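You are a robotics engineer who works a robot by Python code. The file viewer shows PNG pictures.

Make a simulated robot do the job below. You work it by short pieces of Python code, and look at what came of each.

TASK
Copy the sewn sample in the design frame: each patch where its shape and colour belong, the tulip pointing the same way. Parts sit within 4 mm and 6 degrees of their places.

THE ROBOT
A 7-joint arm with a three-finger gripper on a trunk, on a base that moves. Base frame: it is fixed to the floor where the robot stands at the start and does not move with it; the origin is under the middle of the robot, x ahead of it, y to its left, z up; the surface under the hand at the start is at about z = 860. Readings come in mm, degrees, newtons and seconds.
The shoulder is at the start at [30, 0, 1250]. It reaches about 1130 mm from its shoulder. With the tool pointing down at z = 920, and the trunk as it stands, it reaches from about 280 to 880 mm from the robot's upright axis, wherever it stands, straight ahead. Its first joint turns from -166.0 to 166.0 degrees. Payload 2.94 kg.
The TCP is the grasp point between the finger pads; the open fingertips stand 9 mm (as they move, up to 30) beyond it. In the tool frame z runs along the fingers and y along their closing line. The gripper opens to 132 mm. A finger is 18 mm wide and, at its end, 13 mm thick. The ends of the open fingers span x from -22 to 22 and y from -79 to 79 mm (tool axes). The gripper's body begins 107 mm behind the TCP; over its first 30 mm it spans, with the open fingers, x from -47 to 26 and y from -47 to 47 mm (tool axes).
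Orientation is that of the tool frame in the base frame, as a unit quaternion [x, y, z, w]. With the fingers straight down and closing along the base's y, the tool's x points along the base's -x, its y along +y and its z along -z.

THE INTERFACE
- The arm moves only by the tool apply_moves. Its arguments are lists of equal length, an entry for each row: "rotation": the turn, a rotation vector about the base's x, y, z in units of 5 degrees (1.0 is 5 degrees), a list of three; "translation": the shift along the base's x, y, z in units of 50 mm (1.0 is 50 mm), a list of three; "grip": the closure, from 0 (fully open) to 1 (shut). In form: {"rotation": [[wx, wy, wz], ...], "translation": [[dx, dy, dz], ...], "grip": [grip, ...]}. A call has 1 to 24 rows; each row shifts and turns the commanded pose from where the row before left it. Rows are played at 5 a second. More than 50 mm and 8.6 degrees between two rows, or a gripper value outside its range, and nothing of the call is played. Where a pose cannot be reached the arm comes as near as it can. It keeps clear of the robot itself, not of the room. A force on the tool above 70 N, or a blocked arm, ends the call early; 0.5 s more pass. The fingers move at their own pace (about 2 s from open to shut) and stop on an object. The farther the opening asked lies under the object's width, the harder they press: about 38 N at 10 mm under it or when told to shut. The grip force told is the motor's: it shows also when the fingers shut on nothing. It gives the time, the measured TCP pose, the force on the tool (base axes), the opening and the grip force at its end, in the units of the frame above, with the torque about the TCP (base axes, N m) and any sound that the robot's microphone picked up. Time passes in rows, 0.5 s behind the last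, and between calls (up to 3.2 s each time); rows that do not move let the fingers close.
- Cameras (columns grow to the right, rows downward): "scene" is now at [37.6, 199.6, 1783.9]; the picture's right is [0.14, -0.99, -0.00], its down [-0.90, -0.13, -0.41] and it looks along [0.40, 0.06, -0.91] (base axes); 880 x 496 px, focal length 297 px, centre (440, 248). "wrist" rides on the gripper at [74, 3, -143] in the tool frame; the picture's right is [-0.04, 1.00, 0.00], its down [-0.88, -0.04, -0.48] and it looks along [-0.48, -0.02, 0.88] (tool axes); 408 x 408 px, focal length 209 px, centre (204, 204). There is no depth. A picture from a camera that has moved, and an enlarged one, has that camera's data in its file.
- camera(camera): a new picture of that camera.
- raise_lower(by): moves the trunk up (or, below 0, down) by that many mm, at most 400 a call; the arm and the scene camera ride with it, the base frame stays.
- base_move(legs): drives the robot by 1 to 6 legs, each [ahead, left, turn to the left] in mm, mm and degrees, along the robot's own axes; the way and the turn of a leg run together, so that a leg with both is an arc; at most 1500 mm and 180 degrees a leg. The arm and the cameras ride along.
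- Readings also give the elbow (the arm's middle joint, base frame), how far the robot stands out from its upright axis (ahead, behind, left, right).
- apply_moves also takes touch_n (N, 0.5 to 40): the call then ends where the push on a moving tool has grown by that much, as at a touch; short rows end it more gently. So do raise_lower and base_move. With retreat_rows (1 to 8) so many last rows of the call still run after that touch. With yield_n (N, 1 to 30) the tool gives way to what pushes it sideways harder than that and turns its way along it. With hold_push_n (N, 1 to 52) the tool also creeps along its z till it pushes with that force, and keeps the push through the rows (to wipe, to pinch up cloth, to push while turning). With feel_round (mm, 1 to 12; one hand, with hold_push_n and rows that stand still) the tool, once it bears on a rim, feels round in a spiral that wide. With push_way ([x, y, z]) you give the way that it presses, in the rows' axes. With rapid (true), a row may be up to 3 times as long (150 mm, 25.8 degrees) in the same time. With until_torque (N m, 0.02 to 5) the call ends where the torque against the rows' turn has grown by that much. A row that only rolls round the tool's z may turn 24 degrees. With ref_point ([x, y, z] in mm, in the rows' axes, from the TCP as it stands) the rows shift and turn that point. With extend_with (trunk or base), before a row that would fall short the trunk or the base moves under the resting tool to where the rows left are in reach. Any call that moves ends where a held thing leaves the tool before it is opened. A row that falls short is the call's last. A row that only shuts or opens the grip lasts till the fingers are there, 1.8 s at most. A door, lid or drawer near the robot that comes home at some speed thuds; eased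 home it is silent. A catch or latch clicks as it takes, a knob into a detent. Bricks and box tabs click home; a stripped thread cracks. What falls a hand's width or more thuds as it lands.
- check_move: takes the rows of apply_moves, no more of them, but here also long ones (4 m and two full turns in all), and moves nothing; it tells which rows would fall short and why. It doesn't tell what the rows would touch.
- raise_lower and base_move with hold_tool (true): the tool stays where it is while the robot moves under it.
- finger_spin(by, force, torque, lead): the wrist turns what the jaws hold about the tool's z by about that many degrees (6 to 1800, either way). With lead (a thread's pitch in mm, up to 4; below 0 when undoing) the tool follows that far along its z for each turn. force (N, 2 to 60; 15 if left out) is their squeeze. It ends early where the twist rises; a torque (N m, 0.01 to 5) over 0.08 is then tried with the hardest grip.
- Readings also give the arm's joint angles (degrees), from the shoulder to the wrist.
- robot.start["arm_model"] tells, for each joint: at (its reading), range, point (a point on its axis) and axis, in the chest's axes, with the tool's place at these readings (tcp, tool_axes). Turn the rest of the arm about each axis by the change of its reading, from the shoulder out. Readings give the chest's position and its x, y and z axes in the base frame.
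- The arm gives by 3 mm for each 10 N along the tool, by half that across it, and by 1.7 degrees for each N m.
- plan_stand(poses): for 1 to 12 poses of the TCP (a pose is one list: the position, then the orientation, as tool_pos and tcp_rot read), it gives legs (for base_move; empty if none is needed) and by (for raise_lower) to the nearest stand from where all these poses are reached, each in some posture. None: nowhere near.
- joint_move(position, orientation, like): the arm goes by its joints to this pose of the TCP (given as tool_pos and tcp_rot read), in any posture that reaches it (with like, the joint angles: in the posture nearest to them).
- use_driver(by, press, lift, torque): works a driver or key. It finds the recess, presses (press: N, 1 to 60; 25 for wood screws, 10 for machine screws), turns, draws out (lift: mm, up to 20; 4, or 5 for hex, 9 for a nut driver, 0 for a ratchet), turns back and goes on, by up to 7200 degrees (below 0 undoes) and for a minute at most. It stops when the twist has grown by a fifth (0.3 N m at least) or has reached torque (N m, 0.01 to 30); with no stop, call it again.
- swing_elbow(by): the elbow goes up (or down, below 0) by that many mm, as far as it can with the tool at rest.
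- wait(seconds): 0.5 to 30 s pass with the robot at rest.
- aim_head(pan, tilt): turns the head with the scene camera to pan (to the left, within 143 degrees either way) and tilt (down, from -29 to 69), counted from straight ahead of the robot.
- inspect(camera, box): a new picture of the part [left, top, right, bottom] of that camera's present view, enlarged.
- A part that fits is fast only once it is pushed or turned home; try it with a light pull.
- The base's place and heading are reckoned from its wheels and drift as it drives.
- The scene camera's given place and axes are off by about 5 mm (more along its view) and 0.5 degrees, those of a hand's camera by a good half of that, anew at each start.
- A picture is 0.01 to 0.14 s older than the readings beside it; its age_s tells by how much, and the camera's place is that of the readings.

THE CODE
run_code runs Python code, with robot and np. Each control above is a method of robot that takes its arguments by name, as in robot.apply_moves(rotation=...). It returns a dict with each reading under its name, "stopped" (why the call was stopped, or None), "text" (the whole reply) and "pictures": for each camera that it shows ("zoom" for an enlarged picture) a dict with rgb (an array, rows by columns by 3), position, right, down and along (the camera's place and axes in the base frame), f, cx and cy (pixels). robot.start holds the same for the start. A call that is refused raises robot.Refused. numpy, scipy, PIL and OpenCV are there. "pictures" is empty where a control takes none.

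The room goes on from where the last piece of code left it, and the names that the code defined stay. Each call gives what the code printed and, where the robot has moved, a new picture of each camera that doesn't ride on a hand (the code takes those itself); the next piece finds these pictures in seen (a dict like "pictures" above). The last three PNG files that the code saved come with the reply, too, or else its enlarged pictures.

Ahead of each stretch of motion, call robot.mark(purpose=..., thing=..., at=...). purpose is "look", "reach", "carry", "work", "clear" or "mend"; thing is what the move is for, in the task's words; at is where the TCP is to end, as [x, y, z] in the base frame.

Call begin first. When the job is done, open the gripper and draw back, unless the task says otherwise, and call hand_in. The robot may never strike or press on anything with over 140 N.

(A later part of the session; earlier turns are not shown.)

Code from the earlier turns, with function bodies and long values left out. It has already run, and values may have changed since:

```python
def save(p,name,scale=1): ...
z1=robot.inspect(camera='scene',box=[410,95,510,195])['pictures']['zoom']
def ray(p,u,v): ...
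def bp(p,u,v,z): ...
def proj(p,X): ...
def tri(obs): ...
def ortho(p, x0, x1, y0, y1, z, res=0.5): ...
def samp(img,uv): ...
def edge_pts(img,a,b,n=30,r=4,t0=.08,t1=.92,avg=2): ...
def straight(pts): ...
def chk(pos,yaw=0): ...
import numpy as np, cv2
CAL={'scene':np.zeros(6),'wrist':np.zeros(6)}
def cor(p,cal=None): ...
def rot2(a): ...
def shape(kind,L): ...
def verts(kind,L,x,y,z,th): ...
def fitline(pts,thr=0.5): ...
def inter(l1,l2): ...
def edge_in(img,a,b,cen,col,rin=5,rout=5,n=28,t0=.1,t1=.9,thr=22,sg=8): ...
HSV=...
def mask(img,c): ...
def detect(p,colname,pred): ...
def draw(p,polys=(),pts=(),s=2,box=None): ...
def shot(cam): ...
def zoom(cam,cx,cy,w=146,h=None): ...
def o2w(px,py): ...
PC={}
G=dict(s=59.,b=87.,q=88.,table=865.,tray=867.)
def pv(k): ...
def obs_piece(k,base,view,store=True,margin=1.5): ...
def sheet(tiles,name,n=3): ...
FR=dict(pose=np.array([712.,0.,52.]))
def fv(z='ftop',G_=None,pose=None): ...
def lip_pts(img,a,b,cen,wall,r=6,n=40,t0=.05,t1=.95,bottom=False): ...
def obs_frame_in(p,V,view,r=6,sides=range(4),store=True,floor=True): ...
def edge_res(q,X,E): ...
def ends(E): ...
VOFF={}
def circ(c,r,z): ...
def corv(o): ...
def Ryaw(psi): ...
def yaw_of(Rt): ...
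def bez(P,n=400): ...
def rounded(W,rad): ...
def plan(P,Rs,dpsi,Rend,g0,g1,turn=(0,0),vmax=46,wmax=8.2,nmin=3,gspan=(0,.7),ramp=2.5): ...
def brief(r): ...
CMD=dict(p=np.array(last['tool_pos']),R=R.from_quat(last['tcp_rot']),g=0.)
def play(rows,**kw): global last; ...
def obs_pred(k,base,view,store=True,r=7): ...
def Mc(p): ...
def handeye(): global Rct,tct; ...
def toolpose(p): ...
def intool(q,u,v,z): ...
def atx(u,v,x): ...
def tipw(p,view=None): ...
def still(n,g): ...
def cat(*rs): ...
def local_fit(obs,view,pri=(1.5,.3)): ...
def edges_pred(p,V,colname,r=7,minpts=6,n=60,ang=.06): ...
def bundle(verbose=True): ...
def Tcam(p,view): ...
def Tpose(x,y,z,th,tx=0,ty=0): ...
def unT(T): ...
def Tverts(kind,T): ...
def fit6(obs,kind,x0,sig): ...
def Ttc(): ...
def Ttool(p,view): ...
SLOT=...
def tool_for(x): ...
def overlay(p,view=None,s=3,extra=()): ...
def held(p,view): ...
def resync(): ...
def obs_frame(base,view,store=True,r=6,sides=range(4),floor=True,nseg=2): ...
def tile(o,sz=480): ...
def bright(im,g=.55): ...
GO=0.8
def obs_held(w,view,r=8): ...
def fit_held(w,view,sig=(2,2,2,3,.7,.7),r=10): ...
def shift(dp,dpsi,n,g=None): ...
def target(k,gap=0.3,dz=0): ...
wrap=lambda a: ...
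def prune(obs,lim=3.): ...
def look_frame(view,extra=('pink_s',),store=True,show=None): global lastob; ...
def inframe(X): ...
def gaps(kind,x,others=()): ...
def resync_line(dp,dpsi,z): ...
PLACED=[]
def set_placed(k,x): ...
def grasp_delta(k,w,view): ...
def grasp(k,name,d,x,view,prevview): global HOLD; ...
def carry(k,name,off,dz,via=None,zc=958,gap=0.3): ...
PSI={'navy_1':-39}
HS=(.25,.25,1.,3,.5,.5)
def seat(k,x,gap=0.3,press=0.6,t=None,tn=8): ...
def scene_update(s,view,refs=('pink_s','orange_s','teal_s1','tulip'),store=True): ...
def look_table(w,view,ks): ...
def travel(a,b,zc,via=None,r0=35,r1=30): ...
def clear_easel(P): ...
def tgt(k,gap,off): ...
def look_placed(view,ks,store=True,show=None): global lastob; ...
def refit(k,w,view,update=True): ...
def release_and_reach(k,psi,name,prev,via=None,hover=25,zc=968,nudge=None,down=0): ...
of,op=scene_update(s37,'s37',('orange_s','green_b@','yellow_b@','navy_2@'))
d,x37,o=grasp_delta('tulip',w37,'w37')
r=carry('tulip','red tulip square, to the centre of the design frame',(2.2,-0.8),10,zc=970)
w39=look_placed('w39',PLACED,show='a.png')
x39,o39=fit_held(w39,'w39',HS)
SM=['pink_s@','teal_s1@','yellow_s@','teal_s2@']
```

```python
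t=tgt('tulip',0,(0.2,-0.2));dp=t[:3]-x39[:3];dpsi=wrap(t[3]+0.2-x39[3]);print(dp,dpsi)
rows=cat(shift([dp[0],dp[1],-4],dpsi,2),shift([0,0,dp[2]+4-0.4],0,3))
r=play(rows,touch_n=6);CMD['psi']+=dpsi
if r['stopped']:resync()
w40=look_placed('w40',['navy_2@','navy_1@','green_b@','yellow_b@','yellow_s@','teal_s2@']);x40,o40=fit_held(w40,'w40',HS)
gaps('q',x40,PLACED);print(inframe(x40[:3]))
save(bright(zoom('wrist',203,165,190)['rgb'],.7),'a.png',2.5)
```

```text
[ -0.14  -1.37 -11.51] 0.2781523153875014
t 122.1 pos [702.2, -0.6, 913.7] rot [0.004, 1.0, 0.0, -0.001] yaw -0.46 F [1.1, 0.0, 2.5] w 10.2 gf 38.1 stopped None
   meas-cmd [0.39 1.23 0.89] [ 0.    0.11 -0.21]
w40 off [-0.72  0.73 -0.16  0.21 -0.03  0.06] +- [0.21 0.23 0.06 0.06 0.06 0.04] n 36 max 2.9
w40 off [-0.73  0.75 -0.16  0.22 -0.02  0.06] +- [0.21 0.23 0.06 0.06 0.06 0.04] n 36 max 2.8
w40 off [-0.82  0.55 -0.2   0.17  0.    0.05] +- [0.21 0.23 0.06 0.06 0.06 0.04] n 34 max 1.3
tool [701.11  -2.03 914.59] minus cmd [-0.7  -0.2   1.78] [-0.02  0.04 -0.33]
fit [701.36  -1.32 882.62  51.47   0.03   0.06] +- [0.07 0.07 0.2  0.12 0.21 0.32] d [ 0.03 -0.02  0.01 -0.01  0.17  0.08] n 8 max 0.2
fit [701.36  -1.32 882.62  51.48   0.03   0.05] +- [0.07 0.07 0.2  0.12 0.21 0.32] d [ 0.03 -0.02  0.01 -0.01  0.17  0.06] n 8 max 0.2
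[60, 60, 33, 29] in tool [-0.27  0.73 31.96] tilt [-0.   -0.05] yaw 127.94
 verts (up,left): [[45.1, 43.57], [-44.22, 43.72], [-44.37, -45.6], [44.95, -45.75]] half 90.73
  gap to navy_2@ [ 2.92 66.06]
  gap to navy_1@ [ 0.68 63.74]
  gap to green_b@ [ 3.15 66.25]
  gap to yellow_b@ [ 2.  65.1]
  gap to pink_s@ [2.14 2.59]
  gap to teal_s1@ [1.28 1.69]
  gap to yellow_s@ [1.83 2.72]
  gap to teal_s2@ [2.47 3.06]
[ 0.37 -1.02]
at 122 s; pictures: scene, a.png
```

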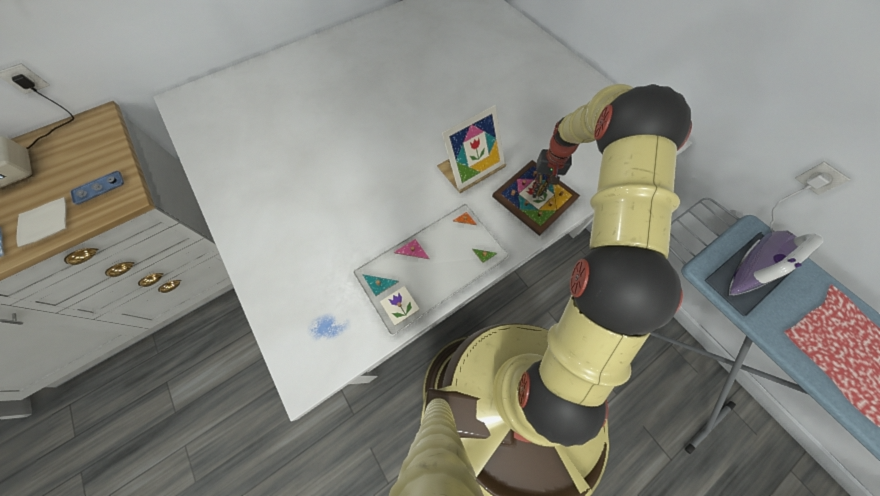

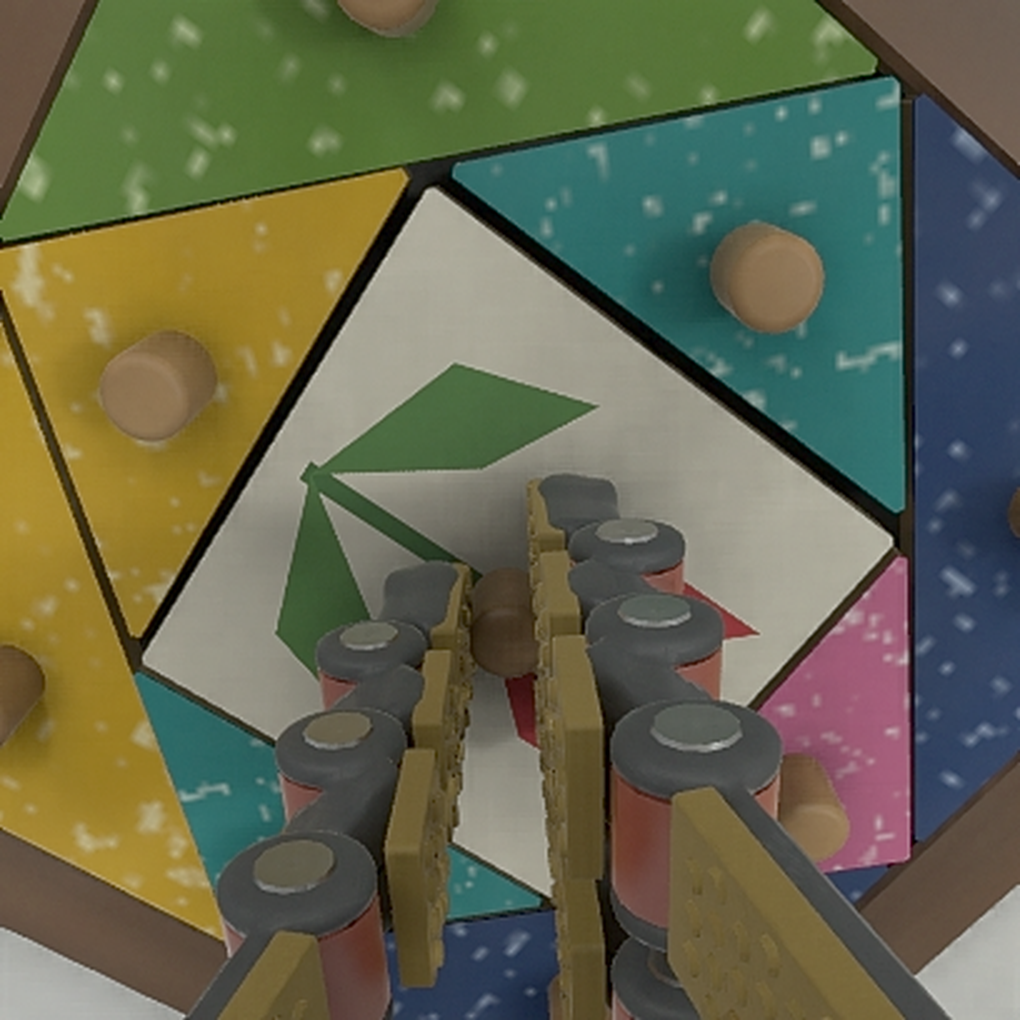

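```python
set_placed('tulip',x40)
a=CMD['p'].copy();b=np.array([620.,-40.,1140.])
rows=plan(rounded([a,a+[0,0,110],b],[(60,100)]),CMD['R'],0,CMD['R'],GO,GO,vmax=40,ramp=2.5)
zz=np.cumsum(np.array(rows['translation'])[:,2])*50
rows['grip']=[GO if z<60 else 0. for z in zz]
robot.mark(purpose='clear',thing='red tulip square and the finished design frame',at=b.tolist())
r=play(cat(still(1,GO),rows))
w41=look_placed('w41',PLACED+['orange_s','green_s'],store=False);s41=shot('scene')
fs=zoom('scene',505,170,190);save(fs,'a.png',1.8)
uv=proj(cor(w41),fv());pz=zoom('wrist',*(uv.min(0)+uv.max(0))/2,1.3*np.ptp(uv,axis=0).max())
q=cor(pz,{'wrist':CAL['wrist']+VOFF['w41']})
g=np.linspace(110,-110,700);U,L=np.meshgrid(g,g,indexing='ij')
XY=np.stack([U,L],-1)@rot2(FR['pose'][2]).T+FR['pose'][:2]
m=(proj(q,np.dstack([XY,np.full_like(U,G['placed'])]))-.5).astype(np.float32)
top=cv2.remap(pz['rgb'],m[...,0],m[...,1],cv2.INTER_CUBIC)
H=cv2.getPerspectiveTransform(np.float32([(295,177),(510,67),(558,304),(367,412)]),np.float32([(64,64),(636,64),(636,636),(64,636)]))
save(np.hstack([cv2.warpPerspective(z1['rgb'],H,(700,700)),top]),'b.png')
```

```text
t 125.7 pos [620.1, -40.3, 1141.2] rot [0.002, 1.0, 0.001, 0.002] yaw -0.23 F [0.9, 0.5, 0.2] w 131.3 gf 0.0 stopped None
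   meas-cmd [ 0.1 -0.3  1.2] [ 0.11 -0.23  0.02]
w41 off [-0.19 -0.58 -0.53 -0.02 -0.08  0.  ] +- [0.35 0.27 0.13 0.03 0.04 0.02] n 68 max 2.5
w41 off [-0.16 -0.56 -0.53 -0.02 -0.08  0.  ] +- [0.35 0.27 0.13 0.03 0.04 0.02] n 68 max 2.5
w41 off [-0.17 -0.7  -0.58 -0.03 -0.08  0.01] +- [0.35 0.27 0.13 0.03 0.05 0.02] n 66 max 1.7
tool [ 618.44  -39.36 1141.37] minus cmd [-1.56  0.64  1.37] [ 0.04 -0.23 -0.16]
at 126 s; pictures: scene, a.png, b.png
```

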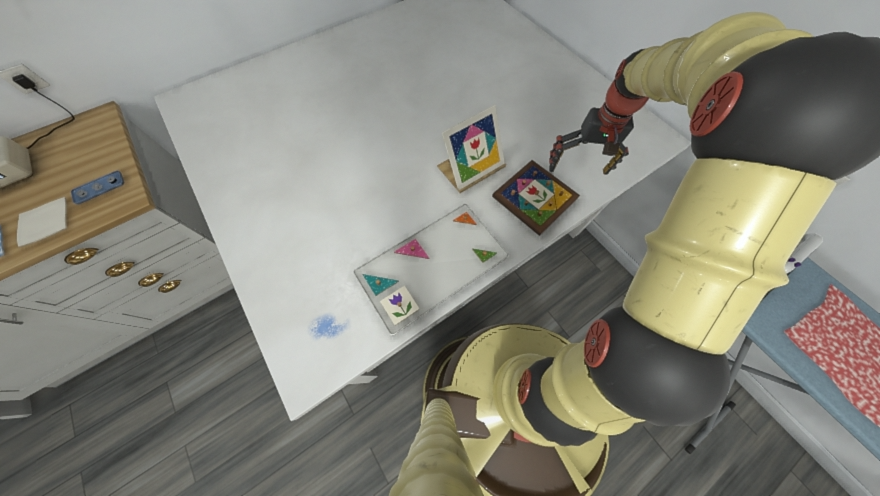

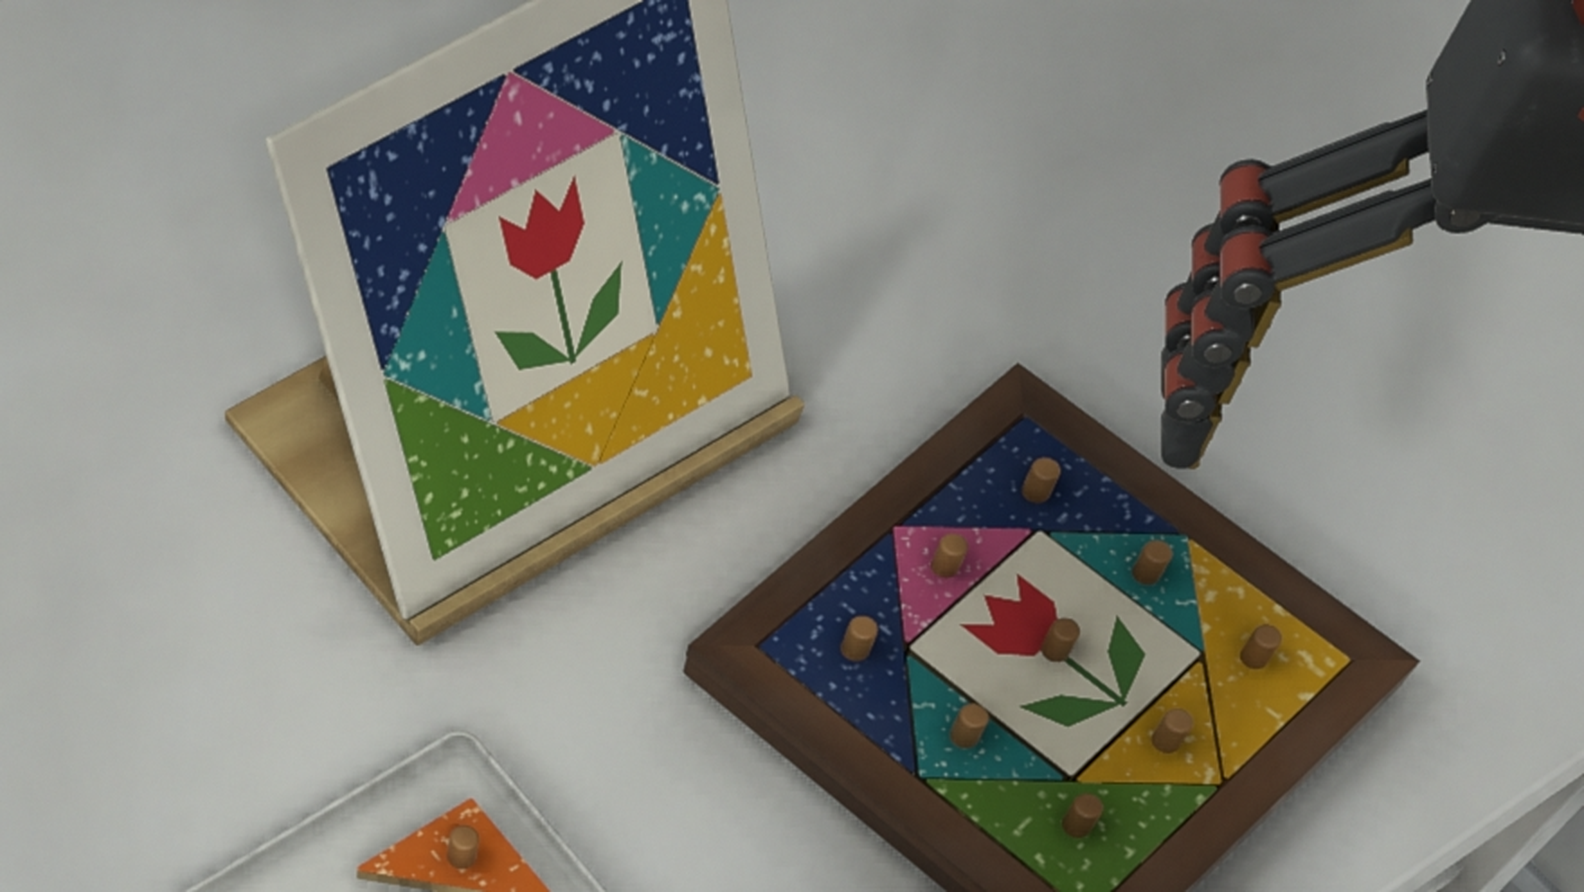

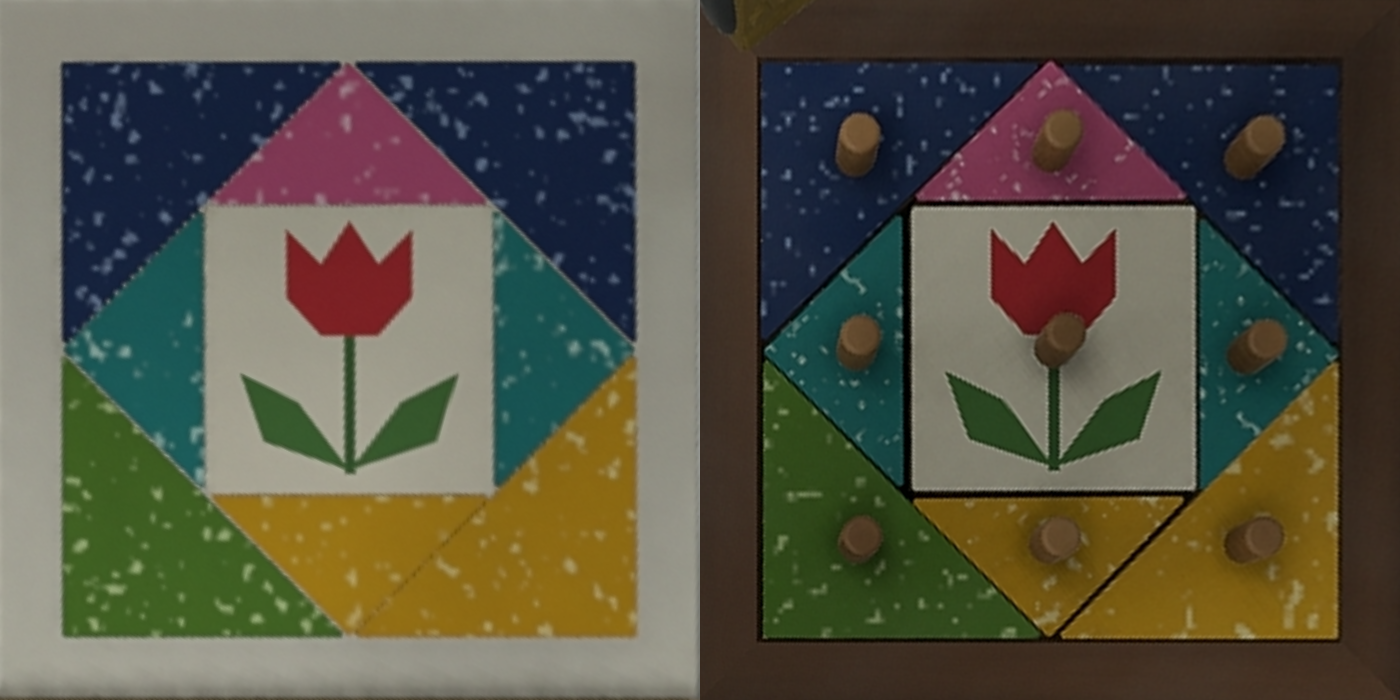

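```python
import io,contextlib
out=[]
with contextlib.redirect_stdout(io.StringIO()):
    ob=[obs_pred(k,s41,'s41',False,5) for k in ('orange_s','green_s','pink_b','teal_b','navy_2@','green_b@','yellow_b@')];local_fit(ob,'s41',(.3,.05))
    for k in PLACED:
        P=PC[k]['pose'];kind=PC[k]['kind']
        x=fit6([obs_pred(k,w41,'w41',False,5),obs_pred(k,s41,'s41',False,4)],kind,np.r_[P[:2],G['placed'],P[2],0,0],[3,3,3,3,3,3])
        s=SLOT[k[:-1]];nom=rot2(s)@[{'b':60*2**.5,'s':60,'q':0}[kind],0]
        out.append('%-10s off %.1f mm  angle %.1f deg  height %+.1f  tilt %.1f'%(k,np.linalg.norm(inframe(x[:3])-nom),wrap(x[3]-FR['pose'][2]-s),x[2]-G['placed'],np.hypot(*x[4:])))
print('\n'.join(out))
for o in ob[:4]:print(o['k'],'px from start',np.abs(np.concatenate(edge_res(corv(o),pv(o['k']),ends(o['E'])))).max().round(1))
```

```text
navy_2@    off 1.7 mm  angle -0.0 deg  height -0.1  tilt 0.1
navy_1@    off 1.1 mm  angle 0.0 deg  height +0.1  tilt 0.2
green_b@   off 1.3 mm  angle -0.1 deg  height +0.0  tilt 0.1
yellow_b@  off 1.6 mm  angle -0.0 deg  height +0.1  tilt 0.5
pink_s@    off 1.9 mm  angle 0.1 deg  height +0.2  tilt 0.6
teal_s1@   off 2.2 mm  angle 0.1 deg  height +0.4  tilt 0.4
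yellow_s@  off 1.4 mm  angle 0.5 deg  height +0.6  tilt 0.4
teal_s2@   off 1.2 mm  angle 0.3 deg  height +0.3  tilt 0.5
tulip@     off 1.2 mm  angle 0.2 deg  height +0.1  tilt 0.2
orange_s px from start 0.1
green_s px from start 0.3
pink_b px from start 0.1
teal_b px from start 0.2
at 126 s; pictures: 828_zoom.png, 829_zoom.png, 830_zoom.png
```

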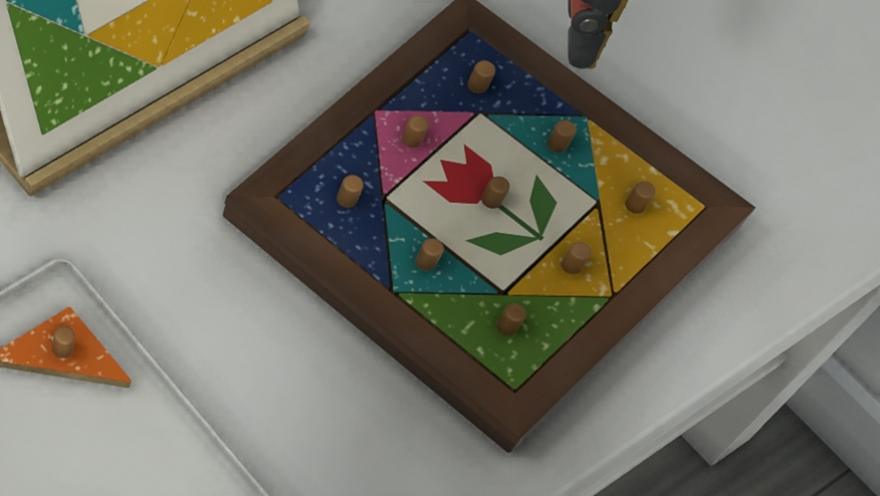

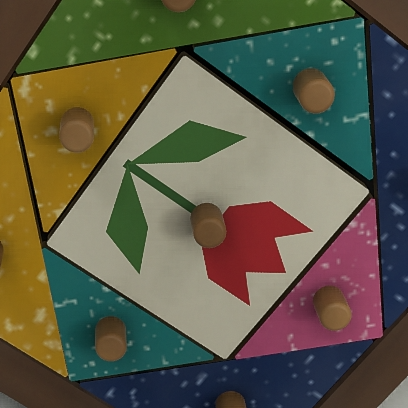

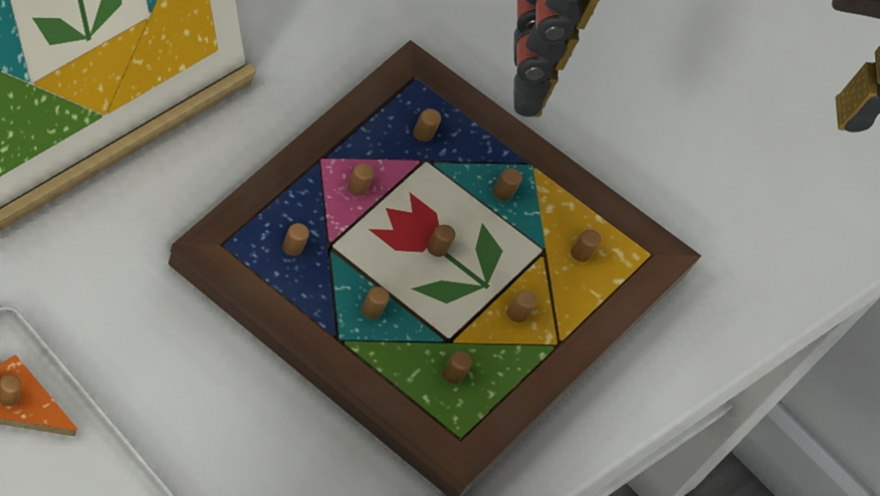

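Request:
hand_in()

```text
Handed in.
```

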